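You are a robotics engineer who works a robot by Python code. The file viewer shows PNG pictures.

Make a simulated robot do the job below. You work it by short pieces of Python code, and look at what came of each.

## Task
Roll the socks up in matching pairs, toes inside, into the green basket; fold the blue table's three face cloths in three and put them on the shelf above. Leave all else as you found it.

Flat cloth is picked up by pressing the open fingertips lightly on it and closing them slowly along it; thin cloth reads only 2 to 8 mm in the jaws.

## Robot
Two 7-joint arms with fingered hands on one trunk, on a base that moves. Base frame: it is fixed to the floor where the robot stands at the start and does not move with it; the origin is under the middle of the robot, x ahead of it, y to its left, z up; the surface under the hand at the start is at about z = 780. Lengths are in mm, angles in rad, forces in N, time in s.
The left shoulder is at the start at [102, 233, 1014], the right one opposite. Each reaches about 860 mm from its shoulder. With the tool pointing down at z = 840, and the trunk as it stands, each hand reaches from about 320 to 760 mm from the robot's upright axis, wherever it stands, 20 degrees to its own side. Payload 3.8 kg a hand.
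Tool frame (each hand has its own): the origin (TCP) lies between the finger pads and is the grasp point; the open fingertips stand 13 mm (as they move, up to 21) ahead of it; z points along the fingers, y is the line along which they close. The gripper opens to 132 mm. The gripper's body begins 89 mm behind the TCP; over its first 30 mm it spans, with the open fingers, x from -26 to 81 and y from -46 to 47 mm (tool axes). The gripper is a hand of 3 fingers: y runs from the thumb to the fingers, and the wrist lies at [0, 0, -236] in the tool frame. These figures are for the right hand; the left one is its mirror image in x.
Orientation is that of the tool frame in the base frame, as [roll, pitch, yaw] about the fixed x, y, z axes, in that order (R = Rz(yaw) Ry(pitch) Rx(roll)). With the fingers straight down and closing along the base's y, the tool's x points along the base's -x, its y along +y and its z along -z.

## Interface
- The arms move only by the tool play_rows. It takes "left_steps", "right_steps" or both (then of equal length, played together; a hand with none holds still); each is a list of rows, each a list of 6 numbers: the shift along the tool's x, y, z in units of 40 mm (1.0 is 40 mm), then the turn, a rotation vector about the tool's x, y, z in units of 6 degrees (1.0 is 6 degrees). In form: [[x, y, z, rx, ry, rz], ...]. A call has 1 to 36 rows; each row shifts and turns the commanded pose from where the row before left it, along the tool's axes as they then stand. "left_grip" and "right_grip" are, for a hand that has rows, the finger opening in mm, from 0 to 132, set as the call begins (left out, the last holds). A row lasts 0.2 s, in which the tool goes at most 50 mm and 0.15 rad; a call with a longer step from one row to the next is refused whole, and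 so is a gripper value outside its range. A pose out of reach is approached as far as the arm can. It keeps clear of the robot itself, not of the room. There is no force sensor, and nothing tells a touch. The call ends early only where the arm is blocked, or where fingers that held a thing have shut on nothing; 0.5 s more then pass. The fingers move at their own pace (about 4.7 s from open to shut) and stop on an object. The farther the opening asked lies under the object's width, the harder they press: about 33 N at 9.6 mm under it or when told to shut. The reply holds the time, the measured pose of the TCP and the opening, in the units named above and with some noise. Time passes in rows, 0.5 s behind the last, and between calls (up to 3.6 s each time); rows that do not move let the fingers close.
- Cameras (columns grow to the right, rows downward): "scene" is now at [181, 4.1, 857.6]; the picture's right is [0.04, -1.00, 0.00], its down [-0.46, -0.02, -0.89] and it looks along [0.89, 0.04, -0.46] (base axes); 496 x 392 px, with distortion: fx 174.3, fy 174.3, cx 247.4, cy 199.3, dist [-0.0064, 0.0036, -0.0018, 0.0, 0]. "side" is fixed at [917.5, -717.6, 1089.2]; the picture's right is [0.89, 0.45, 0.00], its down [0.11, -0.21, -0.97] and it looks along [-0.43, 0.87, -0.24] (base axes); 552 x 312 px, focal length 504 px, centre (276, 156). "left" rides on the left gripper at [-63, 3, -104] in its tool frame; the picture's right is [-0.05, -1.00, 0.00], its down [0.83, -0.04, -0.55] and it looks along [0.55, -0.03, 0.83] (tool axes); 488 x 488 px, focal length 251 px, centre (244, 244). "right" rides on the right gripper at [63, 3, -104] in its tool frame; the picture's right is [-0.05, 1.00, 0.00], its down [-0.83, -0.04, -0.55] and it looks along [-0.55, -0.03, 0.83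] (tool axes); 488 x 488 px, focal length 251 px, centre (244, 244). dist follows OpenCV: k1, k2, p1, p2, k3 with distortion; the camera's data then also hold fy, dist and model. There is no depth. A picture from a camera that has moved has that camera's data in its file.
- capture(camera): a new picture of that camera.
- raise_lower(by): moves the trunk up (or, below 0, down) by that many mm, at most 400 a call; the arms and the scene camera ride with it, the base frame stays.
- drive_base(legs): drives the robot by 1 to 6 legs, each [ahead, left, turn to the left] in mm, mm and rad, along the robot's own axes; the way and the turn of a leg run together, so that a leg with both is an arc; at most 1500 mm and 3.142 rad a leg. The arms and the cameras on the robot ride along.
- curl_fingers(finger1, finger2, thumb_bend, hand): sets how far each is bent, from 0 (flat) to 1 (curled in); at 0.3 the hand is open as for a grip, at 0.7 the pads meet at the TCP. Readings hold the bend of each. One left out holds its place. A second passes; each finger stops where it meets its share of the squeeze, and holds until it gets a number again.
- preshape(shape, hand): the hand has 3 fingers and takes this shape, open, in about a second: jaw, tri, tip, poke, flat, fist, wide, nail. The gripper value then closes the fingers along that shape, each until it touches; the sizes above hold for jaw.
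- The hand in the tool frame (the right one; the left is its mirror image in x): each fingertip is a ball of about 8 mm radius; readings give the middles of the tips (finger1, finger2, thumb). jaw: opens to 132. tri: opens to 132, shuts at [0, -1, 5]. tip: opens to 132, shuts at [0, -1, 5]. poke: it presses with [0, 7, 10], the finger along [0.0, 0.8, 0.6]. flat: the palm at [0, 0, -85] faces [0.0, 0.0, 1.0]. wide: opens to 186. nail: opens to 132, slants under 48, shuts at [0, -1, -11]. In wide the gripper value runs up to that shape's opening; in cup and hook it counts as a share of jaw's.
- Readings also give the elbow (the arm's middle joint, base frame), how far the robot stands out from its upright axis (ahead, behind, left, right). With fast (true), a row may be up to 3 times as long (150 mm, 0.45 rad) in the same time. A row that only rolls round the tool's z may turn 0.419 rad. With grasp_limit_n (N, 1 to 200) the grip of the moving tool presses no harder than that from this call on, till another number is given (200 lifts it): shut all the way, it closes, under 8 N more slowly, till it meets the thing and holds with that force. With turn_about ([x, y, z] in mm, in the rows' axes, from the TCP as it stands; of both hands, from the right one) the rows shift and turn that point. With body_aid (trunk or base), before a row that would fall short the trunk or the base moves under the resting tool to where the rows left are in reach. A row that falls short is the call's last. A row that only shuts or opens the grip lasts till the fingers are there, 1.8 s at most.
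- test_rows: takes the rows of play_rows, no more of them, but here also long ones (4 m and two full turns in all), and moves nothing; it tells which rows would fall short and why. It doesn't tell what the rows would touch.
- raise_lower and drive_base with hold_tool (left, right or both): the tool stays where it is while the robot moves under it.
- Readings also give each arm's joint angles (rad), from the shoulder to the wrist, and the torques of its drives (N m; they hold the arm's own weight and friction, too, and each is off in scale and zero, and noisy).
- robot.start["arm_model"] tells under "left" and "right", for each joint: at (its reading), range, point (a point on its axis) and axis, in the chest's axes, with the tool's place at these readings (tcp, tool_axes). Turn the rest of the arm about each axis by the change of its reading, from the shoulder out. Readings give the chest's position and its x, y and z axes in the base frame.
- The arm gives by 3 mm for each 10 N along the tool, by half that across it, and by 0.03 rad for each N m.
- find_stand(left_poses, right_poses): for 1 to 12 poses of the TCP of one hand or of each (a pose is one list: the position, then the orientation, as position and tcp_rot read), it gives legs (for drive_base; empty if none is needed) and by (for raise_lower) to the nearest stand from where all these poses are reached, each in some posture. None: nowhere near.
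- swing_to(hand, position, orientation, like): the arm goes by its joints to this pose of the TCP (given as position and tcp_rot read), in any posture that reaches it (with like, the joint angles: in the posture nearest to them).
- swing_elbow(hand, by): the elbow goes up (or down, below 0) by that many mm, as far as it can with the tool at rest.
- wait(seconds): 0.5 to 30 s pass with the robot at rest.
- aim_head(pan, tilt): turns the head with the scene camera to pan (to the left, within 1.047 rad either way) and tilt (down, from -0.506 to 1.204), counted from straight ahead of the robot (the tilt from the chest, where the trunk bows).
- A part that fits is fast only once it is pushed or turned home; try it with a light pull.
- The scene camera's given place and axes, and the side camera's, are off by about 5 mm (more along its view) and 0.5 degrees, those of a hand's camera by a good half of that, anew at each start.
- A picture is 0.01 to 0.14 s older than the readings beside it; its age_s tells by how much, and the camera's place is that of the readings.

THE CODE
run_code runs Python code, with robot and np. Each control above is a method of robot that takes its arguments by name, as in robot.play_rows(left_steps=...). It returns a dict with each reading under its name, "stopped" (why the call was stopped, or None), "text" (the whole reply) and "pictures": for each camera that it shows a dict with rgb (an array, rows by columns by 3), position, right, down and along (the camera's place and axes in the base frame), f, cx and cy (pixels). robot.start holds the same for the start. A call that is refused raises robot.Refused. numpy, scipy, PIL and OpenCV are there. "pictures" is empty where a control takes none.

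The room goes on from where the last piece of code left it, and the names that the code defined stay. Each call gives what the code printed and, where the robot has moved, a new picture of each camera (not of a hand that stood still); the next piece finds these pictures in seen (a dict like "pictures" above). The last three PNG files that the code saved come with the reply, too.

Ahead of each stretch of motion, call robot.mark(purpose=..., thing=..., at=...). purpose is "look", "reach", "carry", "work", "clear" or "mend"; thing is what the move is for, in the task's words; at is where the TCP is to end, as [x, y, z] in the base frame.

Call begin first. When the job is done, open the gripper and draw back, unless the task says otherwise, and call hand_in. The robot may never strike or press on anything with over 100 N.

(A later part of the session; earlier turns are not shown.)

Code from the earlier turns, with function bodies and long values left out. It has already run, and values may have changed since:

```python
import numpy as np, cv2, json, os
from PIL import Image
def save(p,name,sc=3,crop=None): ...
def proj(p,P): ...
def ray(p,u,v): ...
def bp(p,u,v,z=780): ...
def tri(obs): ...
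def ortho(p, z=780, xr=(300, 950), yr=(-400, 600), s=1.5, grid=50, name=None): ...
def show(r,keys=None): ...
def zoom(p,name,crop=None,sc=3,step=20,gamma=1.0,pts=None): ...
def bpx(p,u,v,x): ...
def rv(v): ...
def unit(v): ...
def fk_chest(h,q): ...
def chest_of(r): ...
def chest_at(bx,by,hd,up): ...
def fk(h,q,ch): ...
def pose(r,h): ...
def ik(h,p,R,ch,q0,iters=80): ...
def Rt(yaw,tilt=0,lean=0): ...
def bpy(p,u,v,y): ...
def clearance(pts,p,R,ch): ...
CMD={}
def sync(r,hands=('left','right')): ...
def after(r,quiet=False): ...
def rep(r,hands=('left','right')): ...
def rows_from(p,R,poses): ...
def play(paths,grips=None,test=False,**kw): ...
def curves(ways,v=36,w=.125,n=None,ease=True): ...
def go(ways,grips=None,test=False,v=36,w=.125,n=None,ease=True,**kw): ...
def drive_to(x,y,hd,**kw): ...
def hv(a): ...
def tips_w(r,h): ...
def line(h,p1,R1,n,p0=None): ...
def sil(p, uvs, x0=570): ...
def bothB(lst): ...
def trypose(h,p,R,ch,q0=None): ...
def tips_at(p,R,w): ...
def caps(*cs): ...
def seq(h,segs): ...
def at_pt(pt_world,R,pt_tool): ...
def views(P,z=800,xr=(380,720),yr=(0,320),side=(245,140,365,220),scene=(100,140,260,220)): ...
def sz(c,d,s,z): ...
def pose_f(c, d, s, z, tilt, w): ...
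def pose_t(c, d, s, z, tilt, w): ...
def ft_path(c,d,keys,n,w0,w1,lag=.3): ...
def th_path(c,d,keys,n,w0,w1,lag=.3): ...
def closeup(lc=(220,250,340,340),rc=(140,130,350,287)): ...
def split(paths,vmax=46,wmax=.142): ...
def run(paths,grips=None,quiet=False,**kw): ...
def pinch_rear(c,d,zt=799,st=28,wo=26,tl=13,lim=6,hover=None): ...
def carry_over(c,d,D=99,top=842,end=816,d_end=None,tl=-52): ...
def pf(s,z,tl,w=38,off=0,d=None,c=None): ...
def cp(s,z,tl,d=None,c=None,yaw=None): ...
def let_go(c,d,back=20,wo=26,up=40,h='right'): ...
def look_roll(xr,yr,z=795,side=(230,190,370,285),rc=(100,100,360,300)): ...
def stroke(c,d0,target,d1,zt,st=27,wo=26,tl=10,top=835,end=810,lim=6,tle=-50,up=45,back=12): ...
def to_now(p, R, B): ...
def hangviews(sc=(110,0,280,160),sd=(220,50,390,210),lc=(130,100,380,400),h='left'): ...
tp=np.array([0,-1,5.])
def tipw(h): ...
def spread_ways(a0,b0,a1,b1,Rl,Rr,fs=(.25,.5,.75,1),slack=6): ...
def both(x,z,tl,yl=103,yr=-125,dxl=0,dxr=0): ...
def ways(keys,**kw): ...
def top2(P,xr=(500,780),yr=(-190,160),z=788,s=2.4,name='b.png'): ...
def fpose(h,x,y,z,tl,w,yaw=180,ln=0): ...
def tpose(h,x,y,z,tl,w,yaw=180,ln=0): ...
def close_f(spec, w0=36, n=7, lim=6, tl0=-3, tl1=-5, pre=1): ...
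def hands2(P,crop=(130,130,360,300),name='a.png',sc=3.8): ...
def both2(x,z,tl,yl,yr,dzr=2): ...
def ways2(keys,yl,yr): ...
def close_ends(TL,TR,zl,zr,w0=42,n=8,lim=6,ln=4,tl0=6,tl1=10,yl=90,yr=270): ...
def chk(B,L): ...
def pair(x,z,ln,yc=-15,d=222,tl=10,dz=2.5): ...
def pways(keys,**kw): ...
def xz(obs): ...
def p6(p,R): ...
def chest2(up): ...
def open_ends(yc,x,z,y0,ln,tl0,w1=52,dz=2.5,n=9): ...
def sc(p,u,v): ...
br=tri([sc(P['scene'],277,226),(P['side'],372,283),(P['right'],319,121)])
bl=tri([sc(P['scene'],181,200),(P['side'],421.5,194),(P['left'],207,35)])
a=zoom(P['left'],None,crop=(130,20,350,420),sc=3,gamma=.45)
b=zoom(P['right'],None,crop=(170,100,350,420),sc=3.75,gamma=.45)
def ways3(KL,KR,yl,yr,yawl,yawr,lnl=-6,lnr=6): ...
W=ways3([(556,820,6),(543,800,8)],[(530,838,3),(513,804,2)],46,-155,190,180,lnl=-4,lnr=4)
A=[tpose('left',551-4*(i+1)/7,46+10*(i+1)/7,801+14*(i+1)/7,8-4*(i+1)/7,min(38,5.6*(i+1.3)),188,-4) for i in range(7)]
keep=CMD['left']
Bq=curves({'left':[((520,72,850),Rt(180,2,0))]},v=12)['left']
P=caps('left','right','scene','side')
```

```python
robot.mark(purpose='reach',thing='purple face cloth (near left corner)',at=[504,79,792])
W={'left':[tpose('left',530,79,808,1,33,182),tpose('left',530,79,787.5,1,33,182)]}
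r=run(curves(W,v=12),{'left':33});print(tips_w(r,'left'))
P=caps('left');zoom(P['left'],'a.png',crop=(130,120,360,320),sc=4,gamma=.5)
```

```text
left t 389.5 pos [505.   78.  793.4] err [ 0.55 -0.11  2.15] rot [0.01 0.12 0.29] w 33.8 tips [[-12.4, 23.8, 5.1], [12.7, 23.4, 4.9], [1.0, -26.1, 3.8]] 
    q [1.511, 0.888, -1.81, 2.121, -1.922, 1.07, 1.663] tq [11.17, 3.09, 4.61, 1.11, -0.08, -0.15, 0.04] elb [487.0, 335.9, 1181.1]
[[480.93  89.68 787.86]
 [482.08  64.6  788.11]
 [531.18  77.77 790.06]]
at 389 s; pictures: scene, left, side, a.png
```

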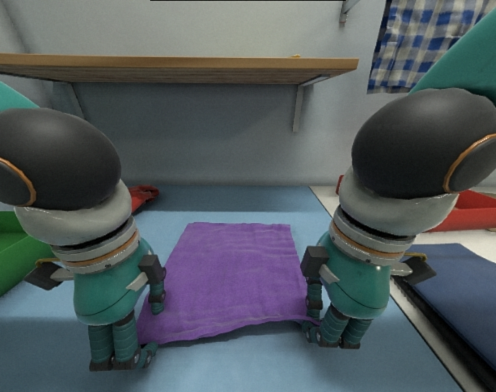

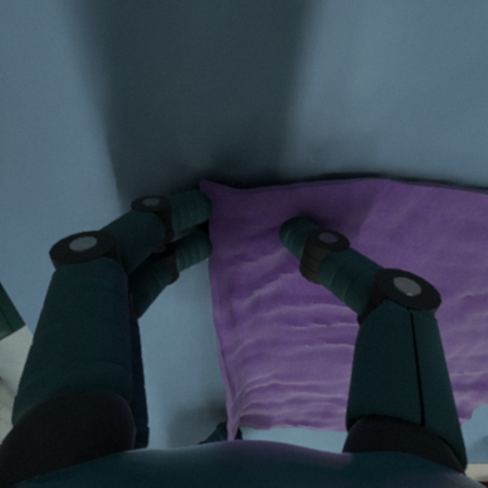

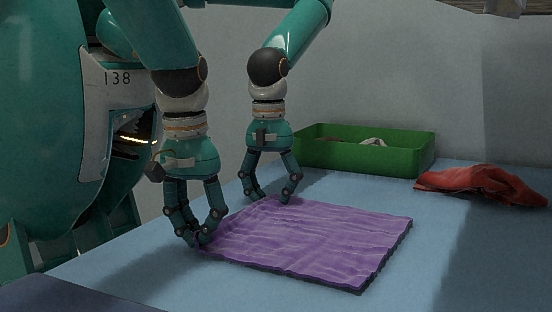

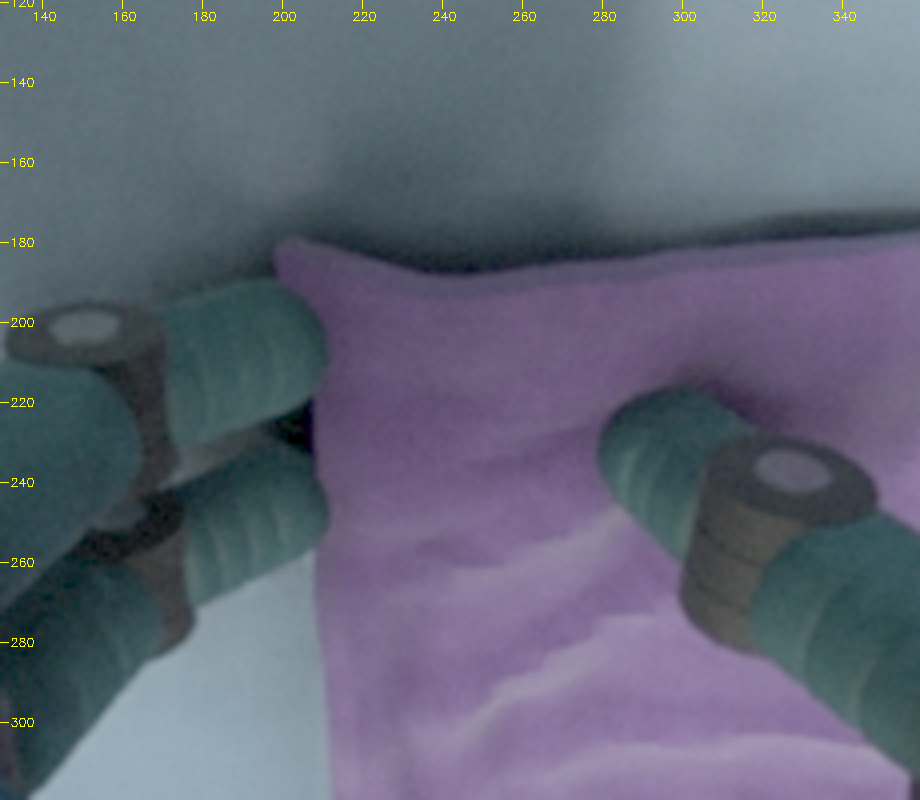

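```python
A=[tpose('left',530,79,787.5,1+3*(i+1)/7,max(0,33-5.6*(i+.6)),182) for i in range(7)]
r=run({'left':A},{'left':0},grasp_limit_n=6)
P=caps('left');a=zoom(P['left'],'c.png',crop=(130,120,360,320),sc=4,gamma=.5)
robot.mark(purpose='work',thing='purple face cloth: fold the first third over',at=[640,79,805])
W=ways3([(523,800,3),(538,828,-4),(578,849,-14),(620,832,-24),(638,803,-28)],[(514,808,2),(532,838,-4),(578,860,-14),(627,838,-24),(650,804,-28)],79,-154,181,180,lnl=-2,lnr=4)
r=run(curves(W,v=11,w=.09))
P=caps('left','right','scene','side')
zoom(P['side'],'a.png',crop=(220,150,420,300),sc=7,gamma=.6)
top2(P,xr=(520,800),yr=(-220,150),z=790,s=2.3)
```

```text
left t 391.3 pos [520.6  78.3 794.1] err [-0.13 -0.38  3.04] rot [-0.41  0.12  0.11] w 1.9 tips [[-12.1, 11.9, 6.0], [12.5, 6.6, 6.3], [0.0, -14.0, 5.0]] 
    q [1.522, 0.883, -1.82, 2.101, -1.958, 1.059, 1.677] tq [10.81, 3.24, 4.16, -0.28, -0.44, -0.08, 0.04] elb [488.0, 334.1, 1183.9]
left t 395.8 pos [639.8  79.1 808.3] err [ 0.34 -0.1   0.42] rot [ 0.14  0.03 -0.04] w 0.7 tips [[-12.4, 7.7, 4.9], [12.5, 6.6, 6.3], [-0.6, -11.2, 4.1]] 
    q [1.473, 0.532, -1.651, 0.922, -1.096, 1.515, 0.609] tq [16.76, 4.55, 4.45, -1.08, 0.04, 0.24, 0.02] elb [517.0, 234.9, 1136.2]
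right t 395.8 pos [ 651.  -153.9  808.7] err [-0.46  0.45 -0.17] rot [-0.05 -0.08 -0.02] w 0.0 tips [[12.5, 4.0, 5.6], [-12.5, 4.8, 6.3], [-0.5, -8.2, 4.9]] 
    q [1.553, 0.401, -1.838, 0.759, -0.874, 1.477, 0.527] tq [18.05, 5.29, 3.82, -0.85, 0.04, 0.31, 0.03] elb [525.0, -300.9, 1144.1]
at 396 s; pictures: scene, right, left, side, c.png, a.png, b.png
```

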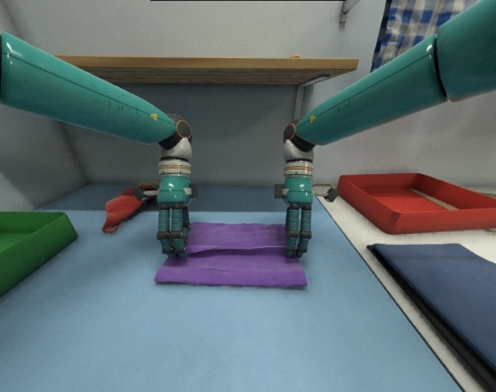

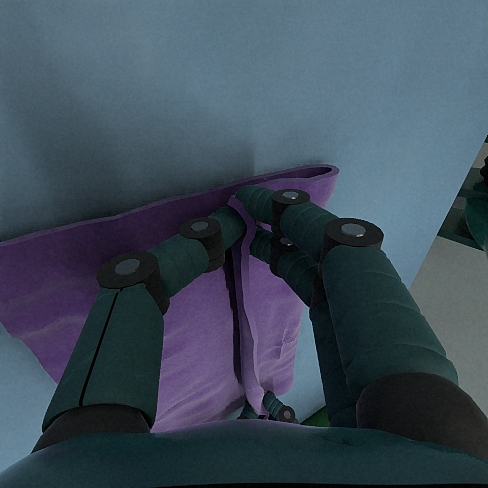

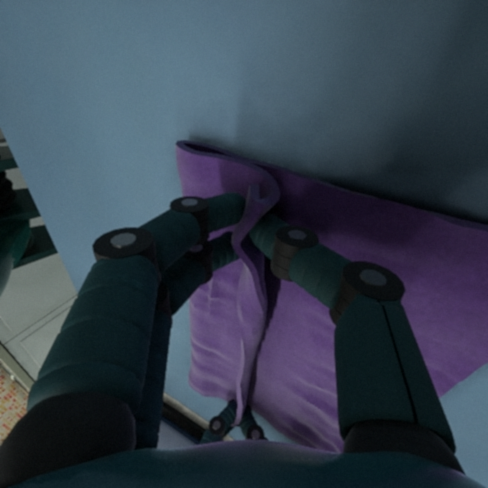

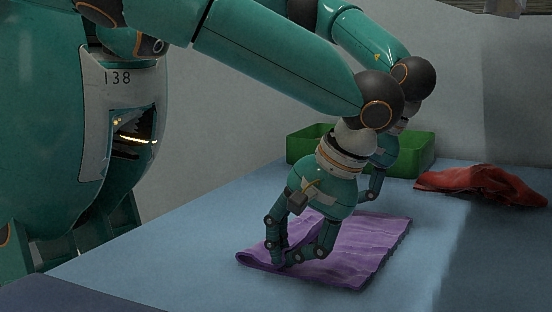

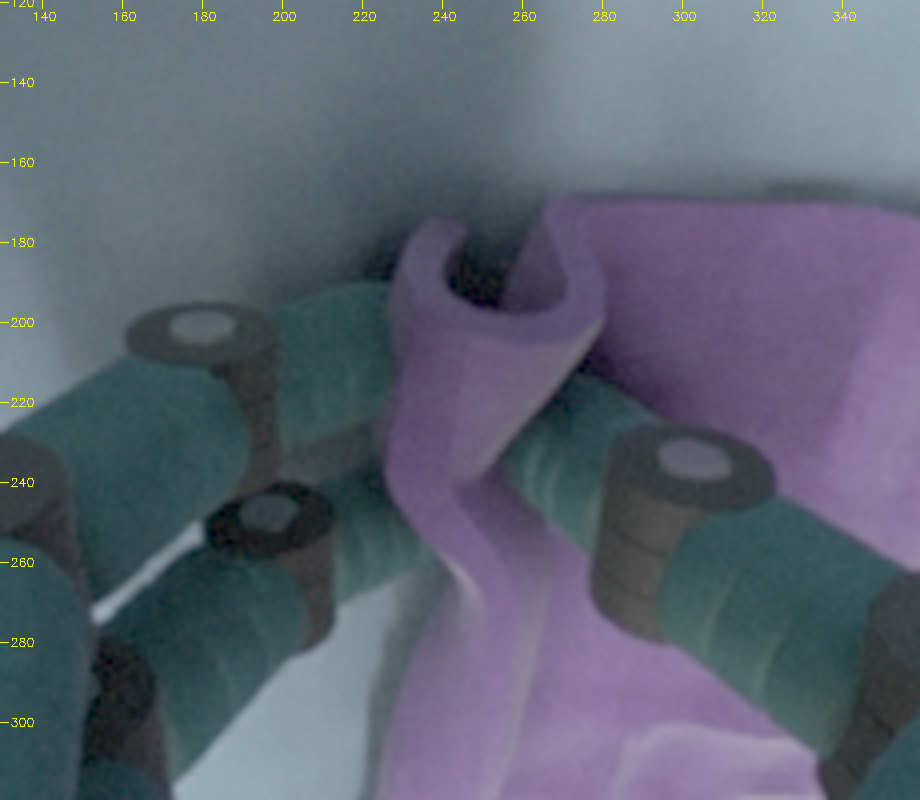

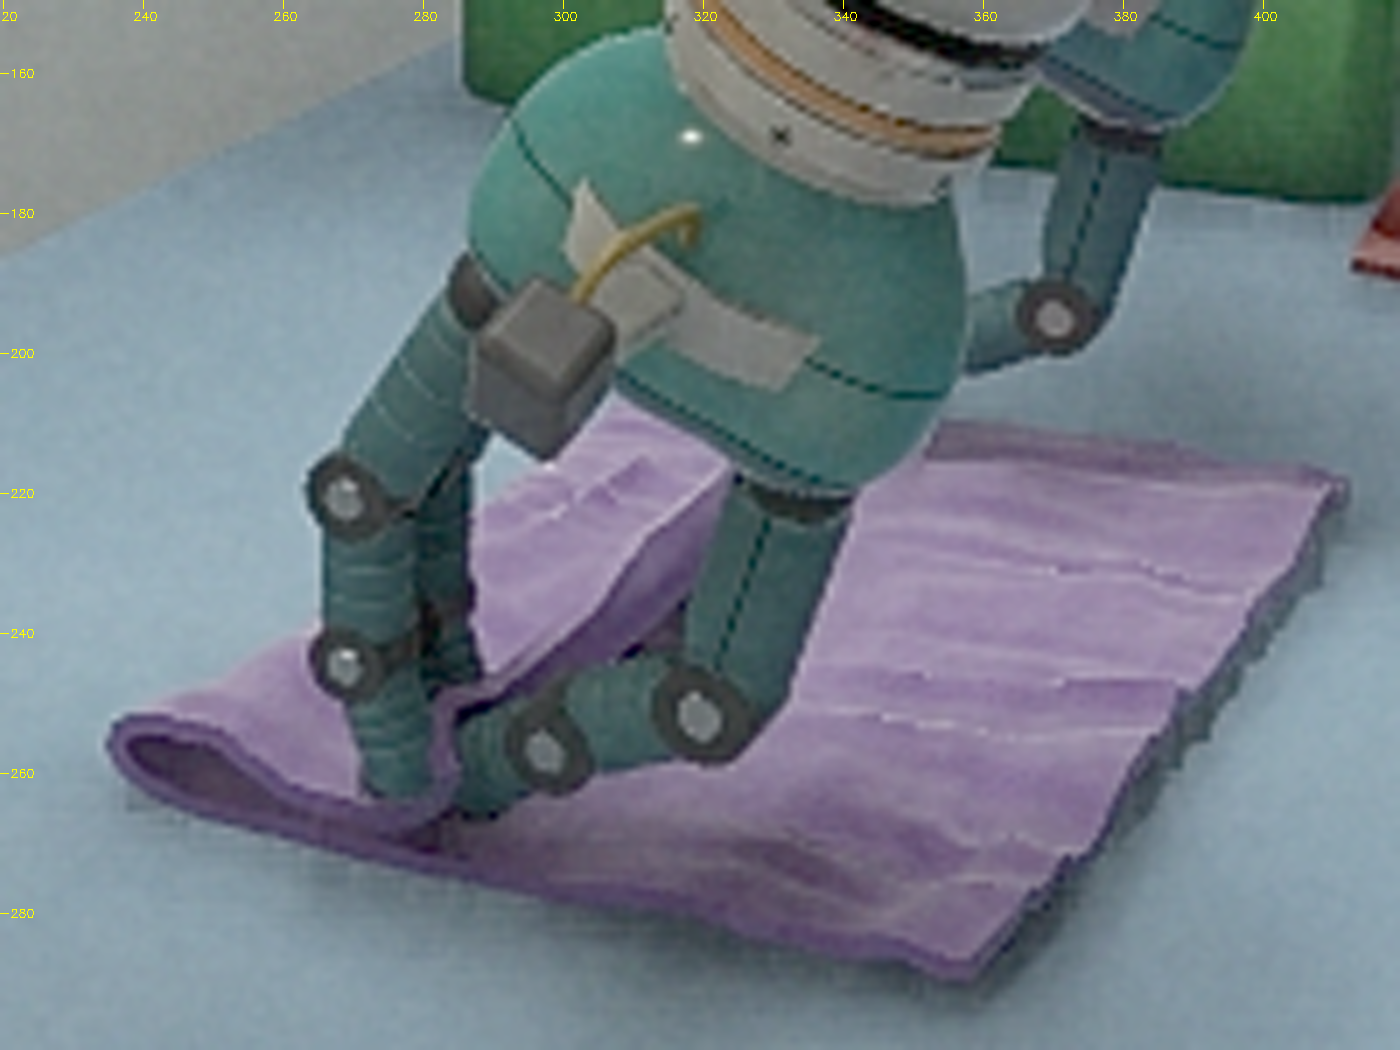

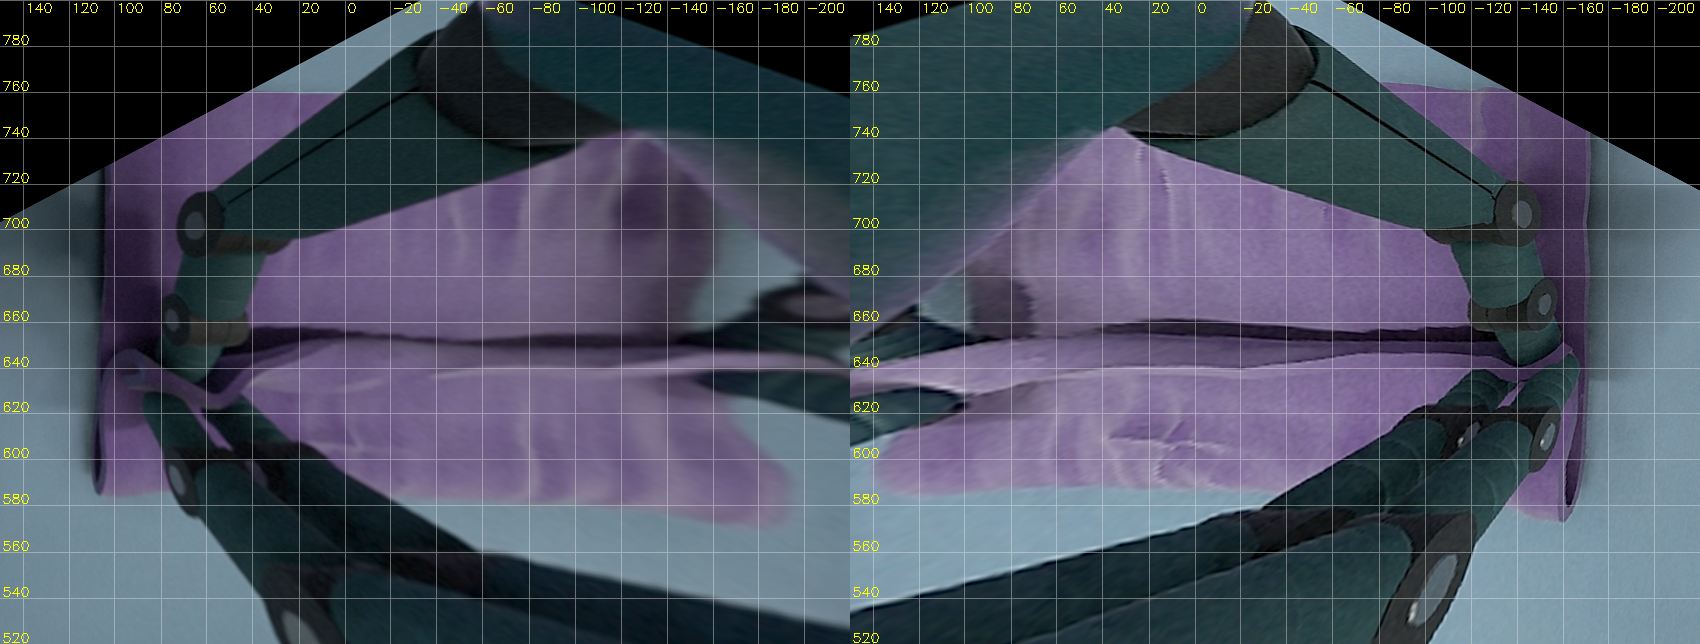

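```python
W=ways3([(626,811,-27),(613,803,-28)],[(643,811,-27),(636,804,-28)],79,-154,181,180,lnl=-2,lnr=4)
r=run(curves(W,v=8,w=.09))
P=caps('left','right');top2(P,xr=(520,800),yr=(-220,150),z=790,s=2.3,name='c.png')
```

```text
left t 397.3 pos [615.1  79.  808.7] err [ 0.64 -0.2   0.82] rot [ 0.02 -0.02  0.06] w 0.7 tips [[-12.4, 7.7, 4.9], [12.5, 6.6, 6.3], [-0.6, -11.2, 4.1]] 
    q [1.473, 0.609, -1.656, 1.103, -1.107, 1.463, 0.7] tq [16.1, 4.37, 4.99, -0.55, 0.04, 0.28, 0.01] elb [513.1, 258.0, 1144.0]
right t 397.3 pos [ 637.2 -153.6  808.8] err [-0.26  0.75 -0.07] rot [-0.05 -0.23 -0.1 ] w 0.0 tips [[12.5, 4.0, 5.6], [-12.5, 4.8, 6.3], [-0.5, -8.2, 4.9]] 
    q [1.564, 0.457, -1.84, 0.895, -0.881, 1.421, 0.583] tq [17.4, 4.43, 4.06, -0.94, 0.16, 0.33, 0.0] elb [525.0, -317.8, 1153.0]
at 397 s; pictures: scene, right, left, side, c.png
```

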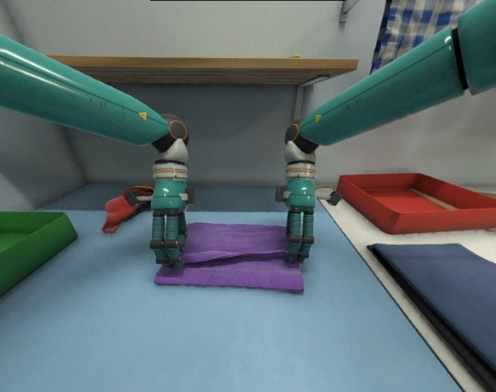

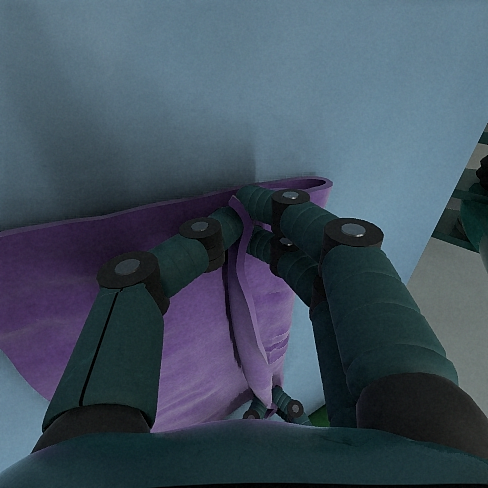

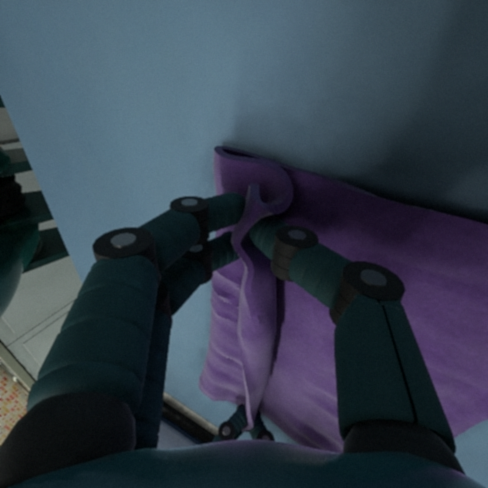

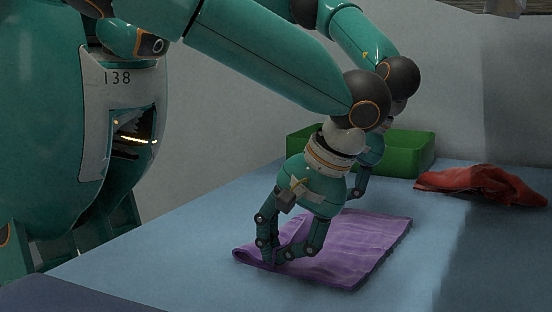

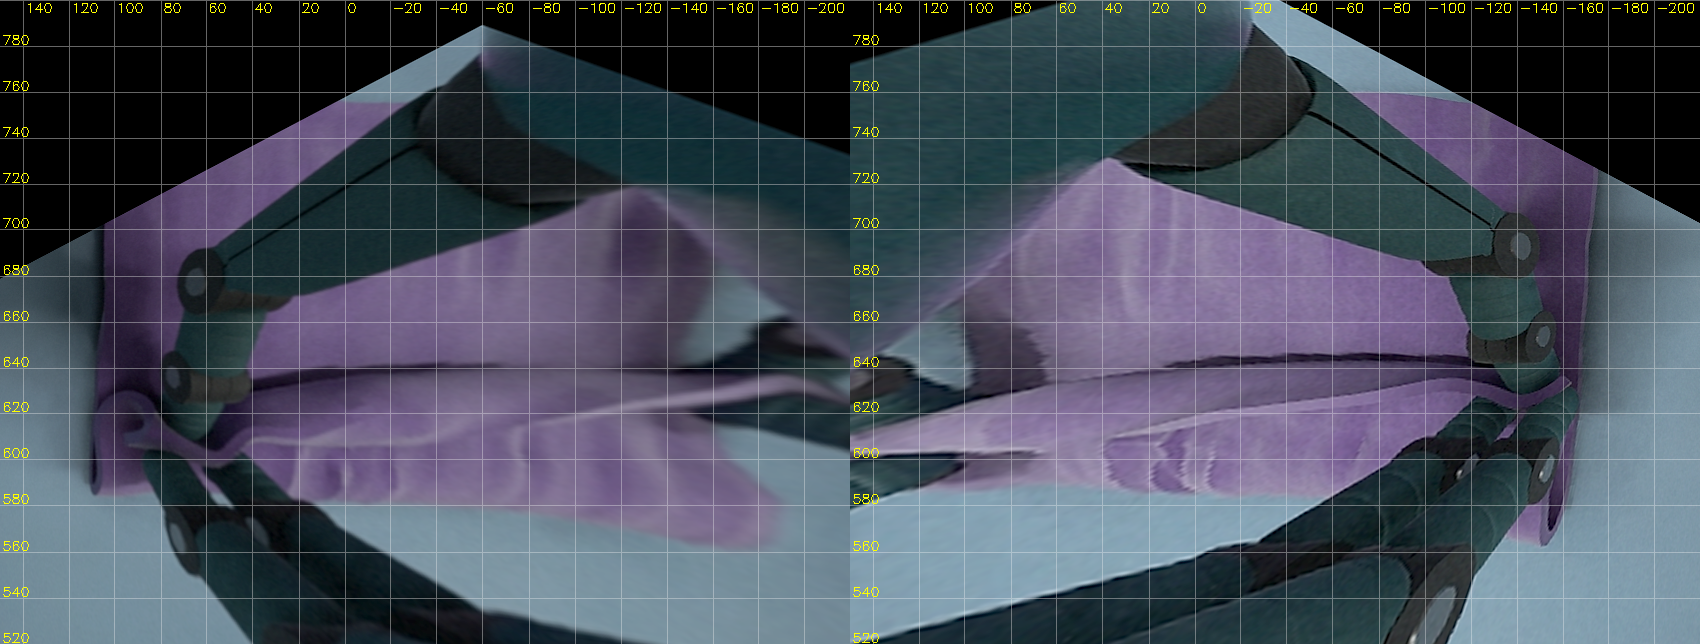

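```python
robot.mark(purpose='mend',thing='purple face cloth: first fold too deep, lay it again',at=[614,80,807])
W=ways3([(604,828,-22),(574,846,-10),(586,822,-20),(613,803,-28)],[(620,832,-22),(584,860,-10),(606,831,-20),(637,804,-28)],80,-157,181,180,lnl=-2,lnr=4)
r=run(curves(W,v=11,w=.09))
P=caps('left','right','side');top2(P,xr=(520,800),yr=(-220,150),z=790,s=2.3,name='c.png')
zoom(P['side'],'a.png',crop=(220,150,420,300),sc=7,gamma=.6)
```

```text
left t 400.9 pos [614.8  80.3 808.5] err [0.34 0.1  0.62] rot [-0.1  -0.07  0.03] w 0.7 tips [[-12.4, 7.7, 4.9], [12.5, 6.6, 6.3], [-0.6, -11.2, 4.1]] 
    q [1.482, 0.611, -1.674, 1.105, -1.094, 1.456, 0.696] tq [16.52, 5.72, 4.66, -0.82, -0.19, 0.48, 0.08] elb [513.9, 258.0, 1146.1]
right t 400.9 pos [ 637.1 -156.1  808.7] err [-1.36  1.25 -0.17] rot [-0.45 -0.43 -0.21] w 0.0 tips [[12.5, 4.0, 5.6], [-12.5, 4.8, 6.3], [-0.5, -8.2, 4.9]] 
    q [1.567, 0.461, -1.85, 0.892, -0.866, 1.422, 0.569] tq [18.02, 5.72, 3.74, -0.97, -0.28, 0.47, 0.03] elb [526.0, -318.9, 1153.0]
at 401 s; pictures: scene, side, c.png, a.png
```

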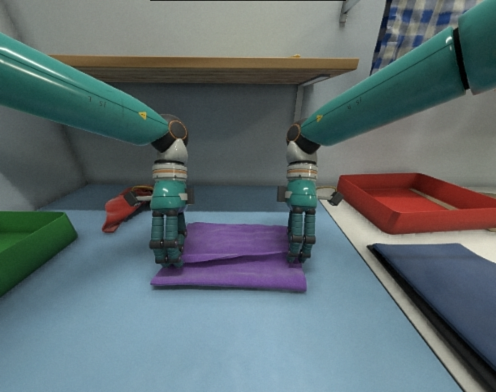

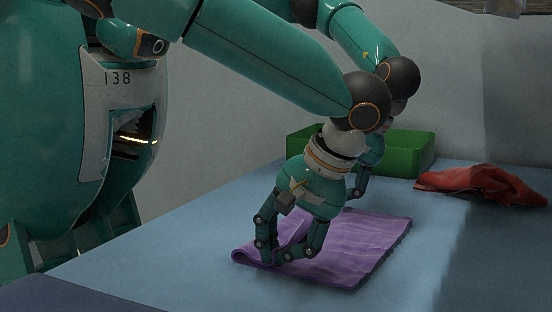

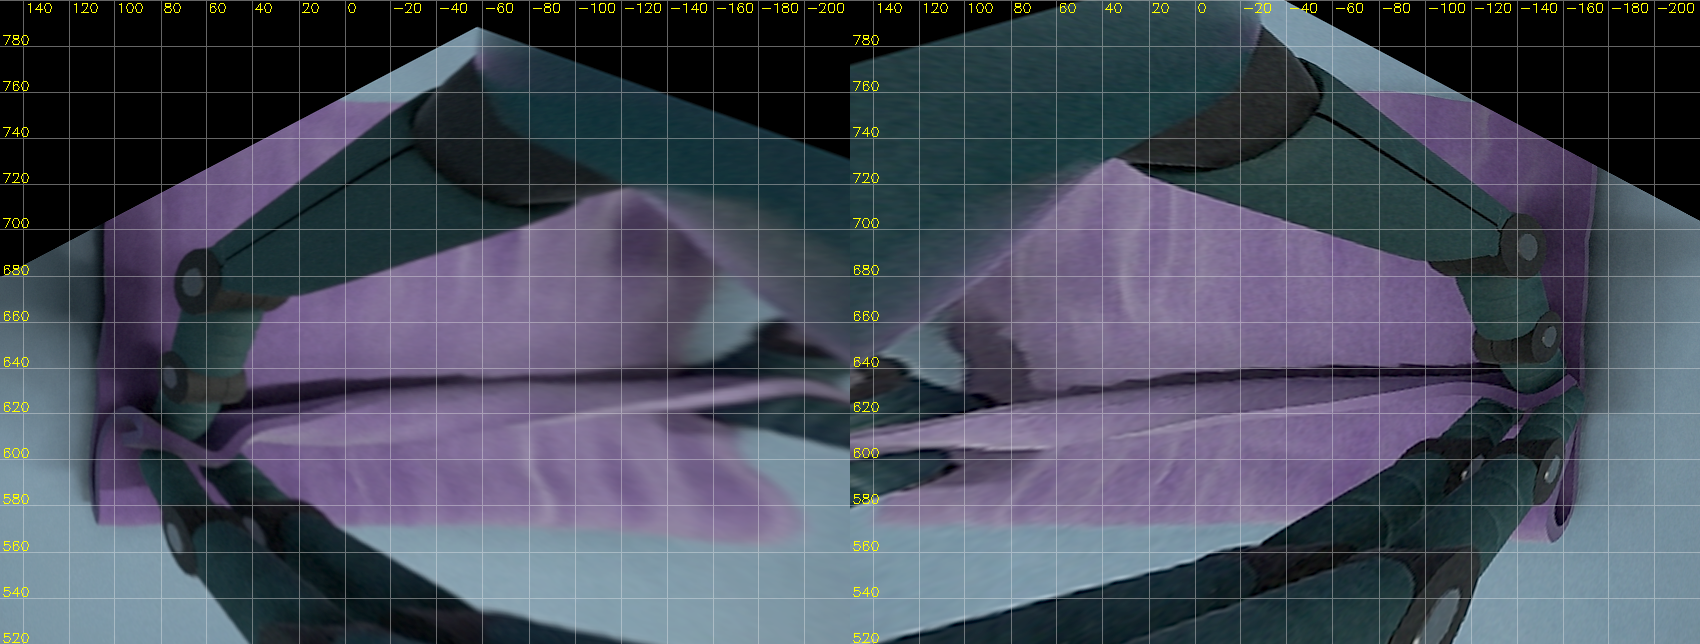

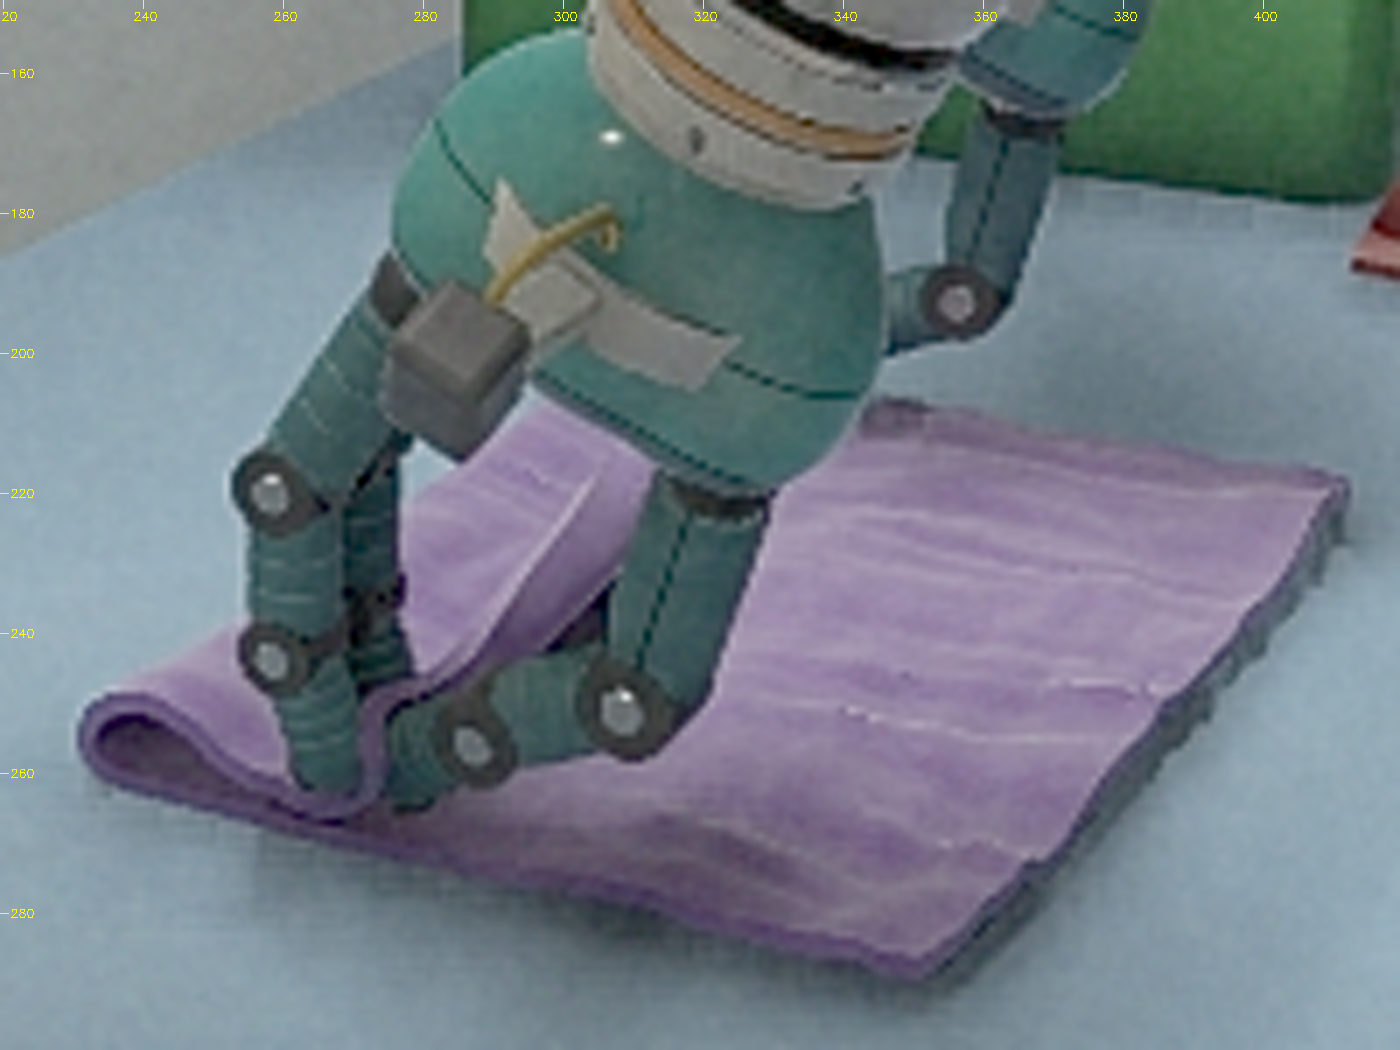

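```python
robot.mark(purpose='clear',thing='purple face cloth: let go of the first flap',at=[722,80,852])
A={'left':[],'right':[]}
for i in range(7):
    f=(i+1)/7;w=min(36,5.6*(i+1.3));tl=-28+14*f
    A['left'].append(tpose('left',622+60*f,80,799+7*f,tl,w,181,-2));A['right'].append(tpose('right',645+45*f,-157,800+7*f,tl,w,180,4))
keep=dict(CMD)
for h in A: CMD[h]=A[h][-1]
Bq=curves({'left':[((676,80,838),Rt(180,-8,-1)),((722,81,852),Rt(180,-3,0))],'right':[((680,-154,838),Rt(180,-8,2)),((718,-151,852),Rt(180,-3,0))]},v=14,w=.1)
CMD.update(keep)
r=run({h:A[h]+Bq[h] for h in A},{'left':34,'right':34})
P=caps('left','right','scene','side')
zoom(P['side'],'a.png',crop=(220,150,420,300),sc=7,gamma=.6)
top2(P,xr=(520,800),yr=(-220,150),z=788,s=2.3)
```

```text
left t 404.1 pos [722.7  80.2 852.1] err [ 0.7 -0.8  0.1] rot [-0.41  0.11  0.02] w 34.5 tips [[-12.4, 25.0, 4.6], [12.8, 25.0, 5.6], [-0.6, -25.7, 3.6]] 
    q [1.614, 0.651, -1.679, 1.15, -1.328, 1.239, 0.768] tq [16.51, 4.46, 5.58, -1.39, -0.04, 0.0, 0.01] elb [517.8, 257.1, 1191.0]
right t 404.1 pos [ 718.  -151.4  852.3] err [ 0.  -0.4  0.3] rot [-0.13 -0.18  0.23] w 34.5 tips [[11.8, 25.1, 5.1], [-12.1, 24.7, 5.6], [0.7, -25.7, 4.1]] 
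    q [1.754, 0.546, -1.918, 1.134, -1.112, 1.108, 0.792] tq [17.51, 4.51, 4.89, -1.18, -0.01, 0.09, -0.06] elb [527.0, -327.0, 1220.1]
at 404 s; pictures: scene, right, left, side, a.png, b.png
```

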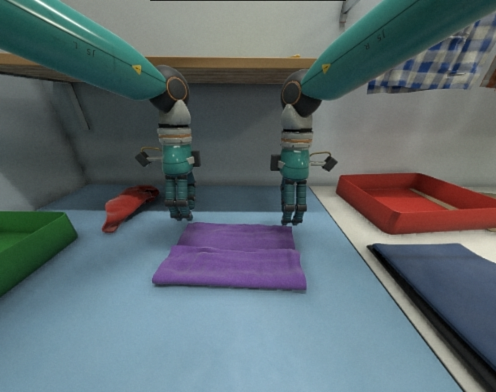

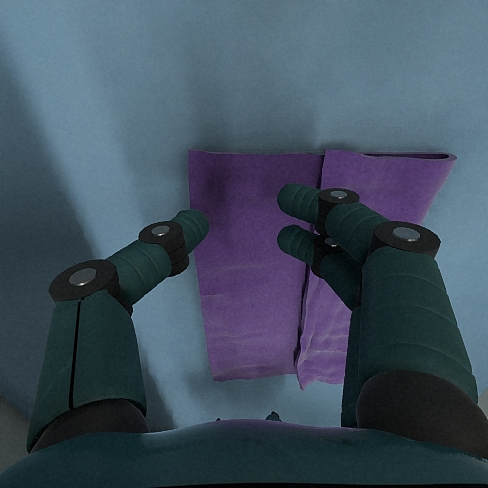

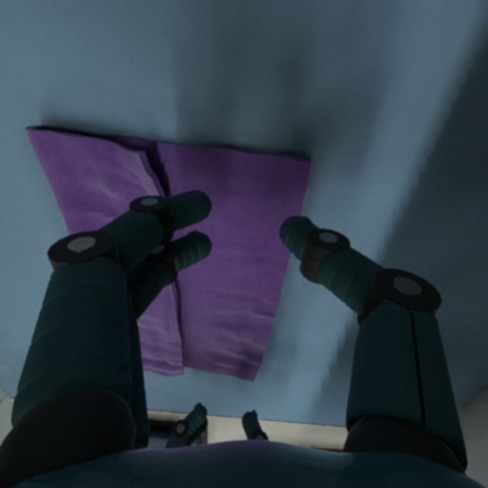

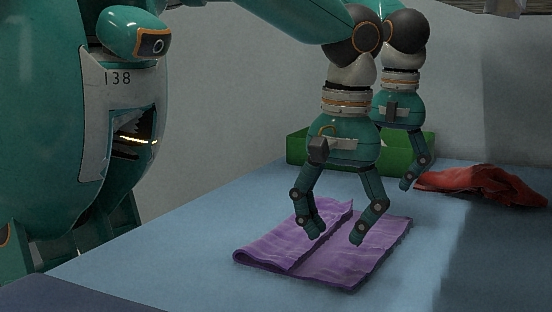

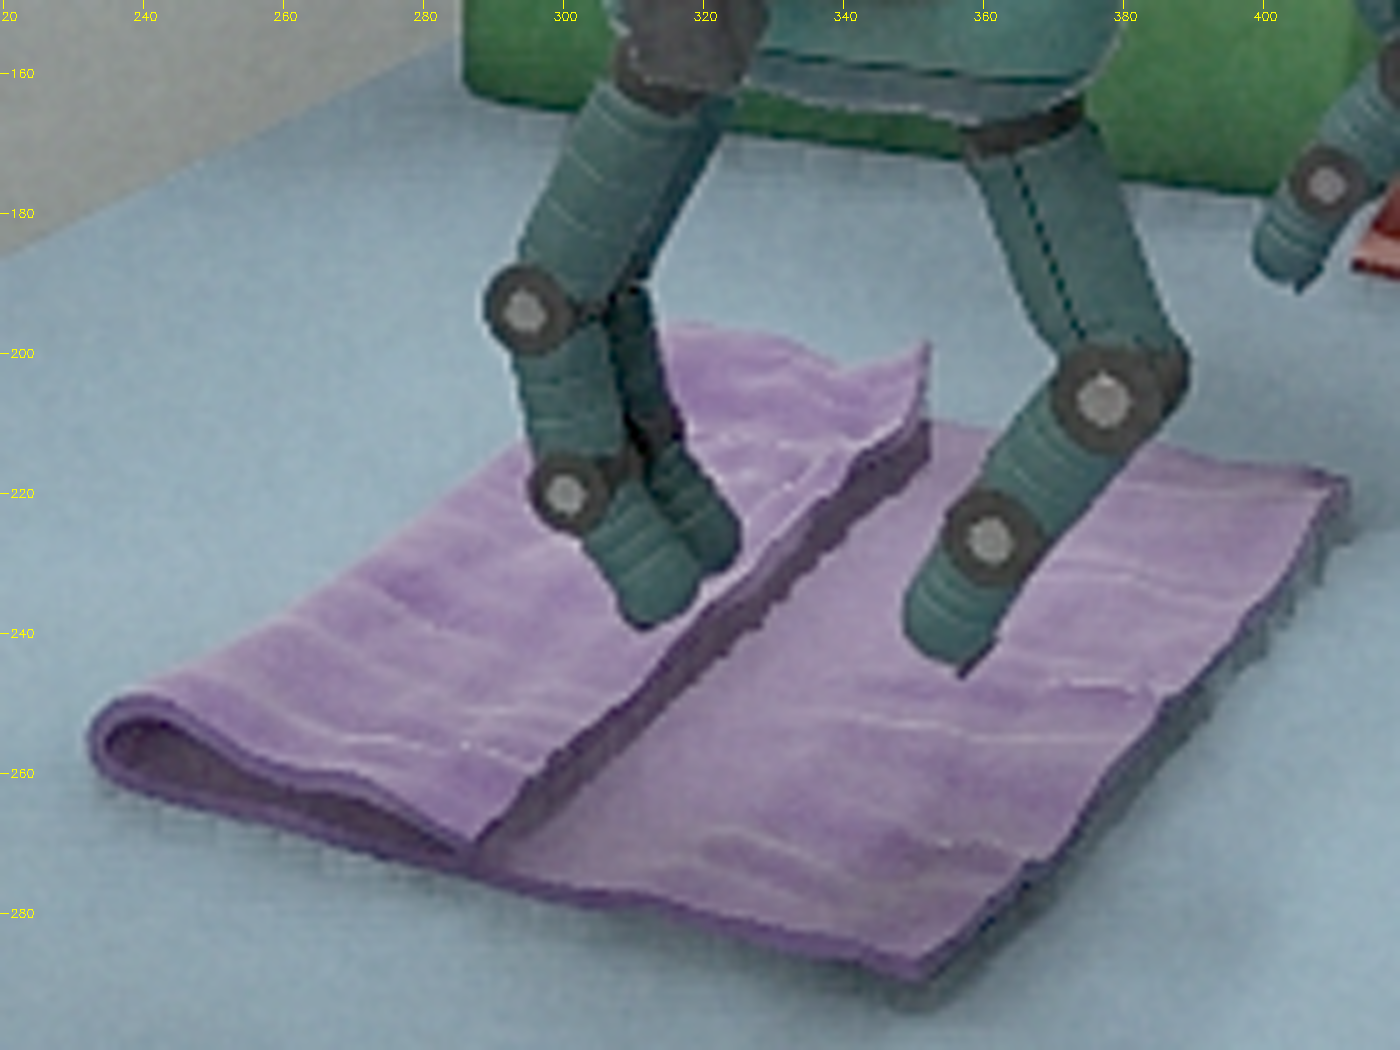

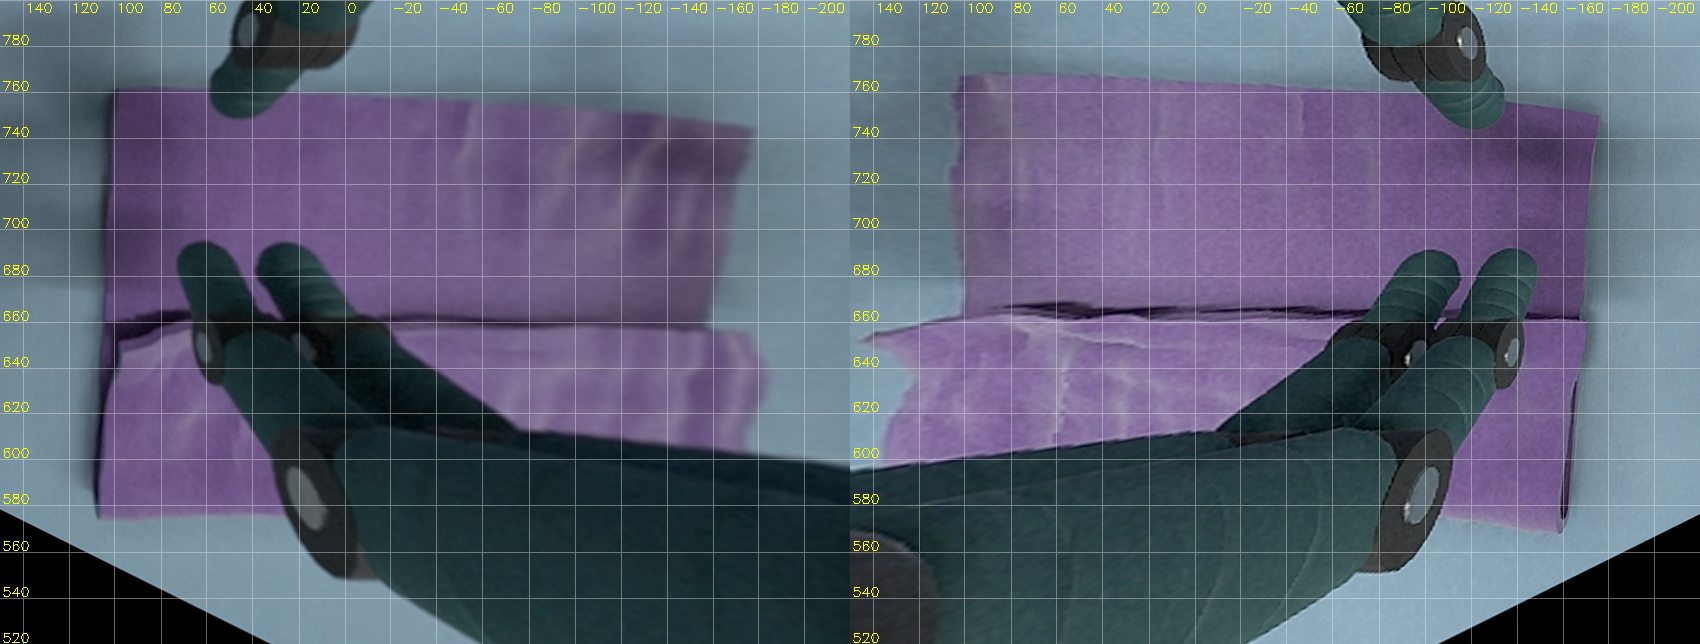

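```python
robot.mark(purpose='reach',thing='purple face cloth: far edge',at=[742,78,793])
S={'left':(717,78,787.5,179),'right':(709,-150,790,175)}
W={h:[fpose(h,x,y,z+17,-3,34,yw),fpose(h,x,y,z,-3,34,yw)] for h,(x,y,z,yw) in S.items()}
r=run(curves(W,v=12));print(tips_w(r,'left'),tips_w(r,'right'))
ez={h:r[h+'_position'][2]-CMD[h][0][2] for h in S};print(ez)
if all(1.2<e<4.5 for e in ez.values()):
    r=close_f(S,w0=34,n=7)
P=caps('left','right');hands2(P)
```

```text
left t 406.2 pos [742.6  77.7 792.8] err [0.36 0.14 1.32] rot [-0.01  0.12 -0.01] w 34.7 tips [[-12.4, 25.0, 4.6], [12.8, 25.0, 5.6], [-0.6, -25.7, 3.6]] 
    q [1.511, 0.503, -1.682, 0.887, -1.342, 1.194, 0.623] tq [15.42, 3.76, 4.24, -1.47, -0.01, 0.0, -0.04] elb [519.9, 222.1, 1144.0]
right t 406.2 pos [ 733.8 -151.9  797. ] err [-0.35  0.3   3.02] rot [-0.07 -0.3   0.21] w 35.5 tips [[11.8, 25.1, 5.1], [-12.1, 24.7, 5.6], [0.7, -25.7, 4.1]] 
    q [1.63, 0.431, -1.918, 0.906, -1.108, 1.087, 0.77] tq [13.86, 3.26, 2.55, 0.18, 0.08, -0.14, 0.02] elb [527.8, -303.9, 1170.1]
[[717.61  90.53 789.5 ]
 [717.12  65.33 788.55]
 [768.08  77.85 787.85]] [[ 707.5  -161.32  793.19]
 [ 710.04 -137.56  792.79]
 [ 759.08 -154.89  791.53]]
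{'left': np.float64(1.3156623718742821), 'right': np.float64(3.0156623718743276)}
left t 408.0 pos [725.2  77.4 794.3] err [-0.23 -0.45  2.22] rot [0.1  0.16 0.11] w 4.1 tips [[-11.7, 12.6, 6.1], [11.5, 6.9, 5.8], [0.0, -15.9, 4.7]] 
    q [1.515, 0.538, -1.684, 0.967, -1.335, 1.208, 0.661] tq [14.28, 4.3, 3.67, -1.68, -0.29, 0.0, -0.02] elb [520.0, 232.0, 1147.9]
right t 408.0 pos [ 718.2 -150.   798.9] err [0.8  0.73 4.32] rot [ 0.1  -0.32  0.37] w 0.0 tips [[12.6, 6.9, 6.8], [-12.7, 8.3, 6.1], [0.3, -11.6, 6.2]] 
    q [1.644, 0.457, -1.92, 0.976, -1.103, 1.093, 0.803] tq [13.18, 3.27, 2.66, 0.07, 0.05, -0.04, -0.04] elb [528.0, -310.9, 1175.9]
at 408 s; pictures: scene, right, left, side, a.png
```

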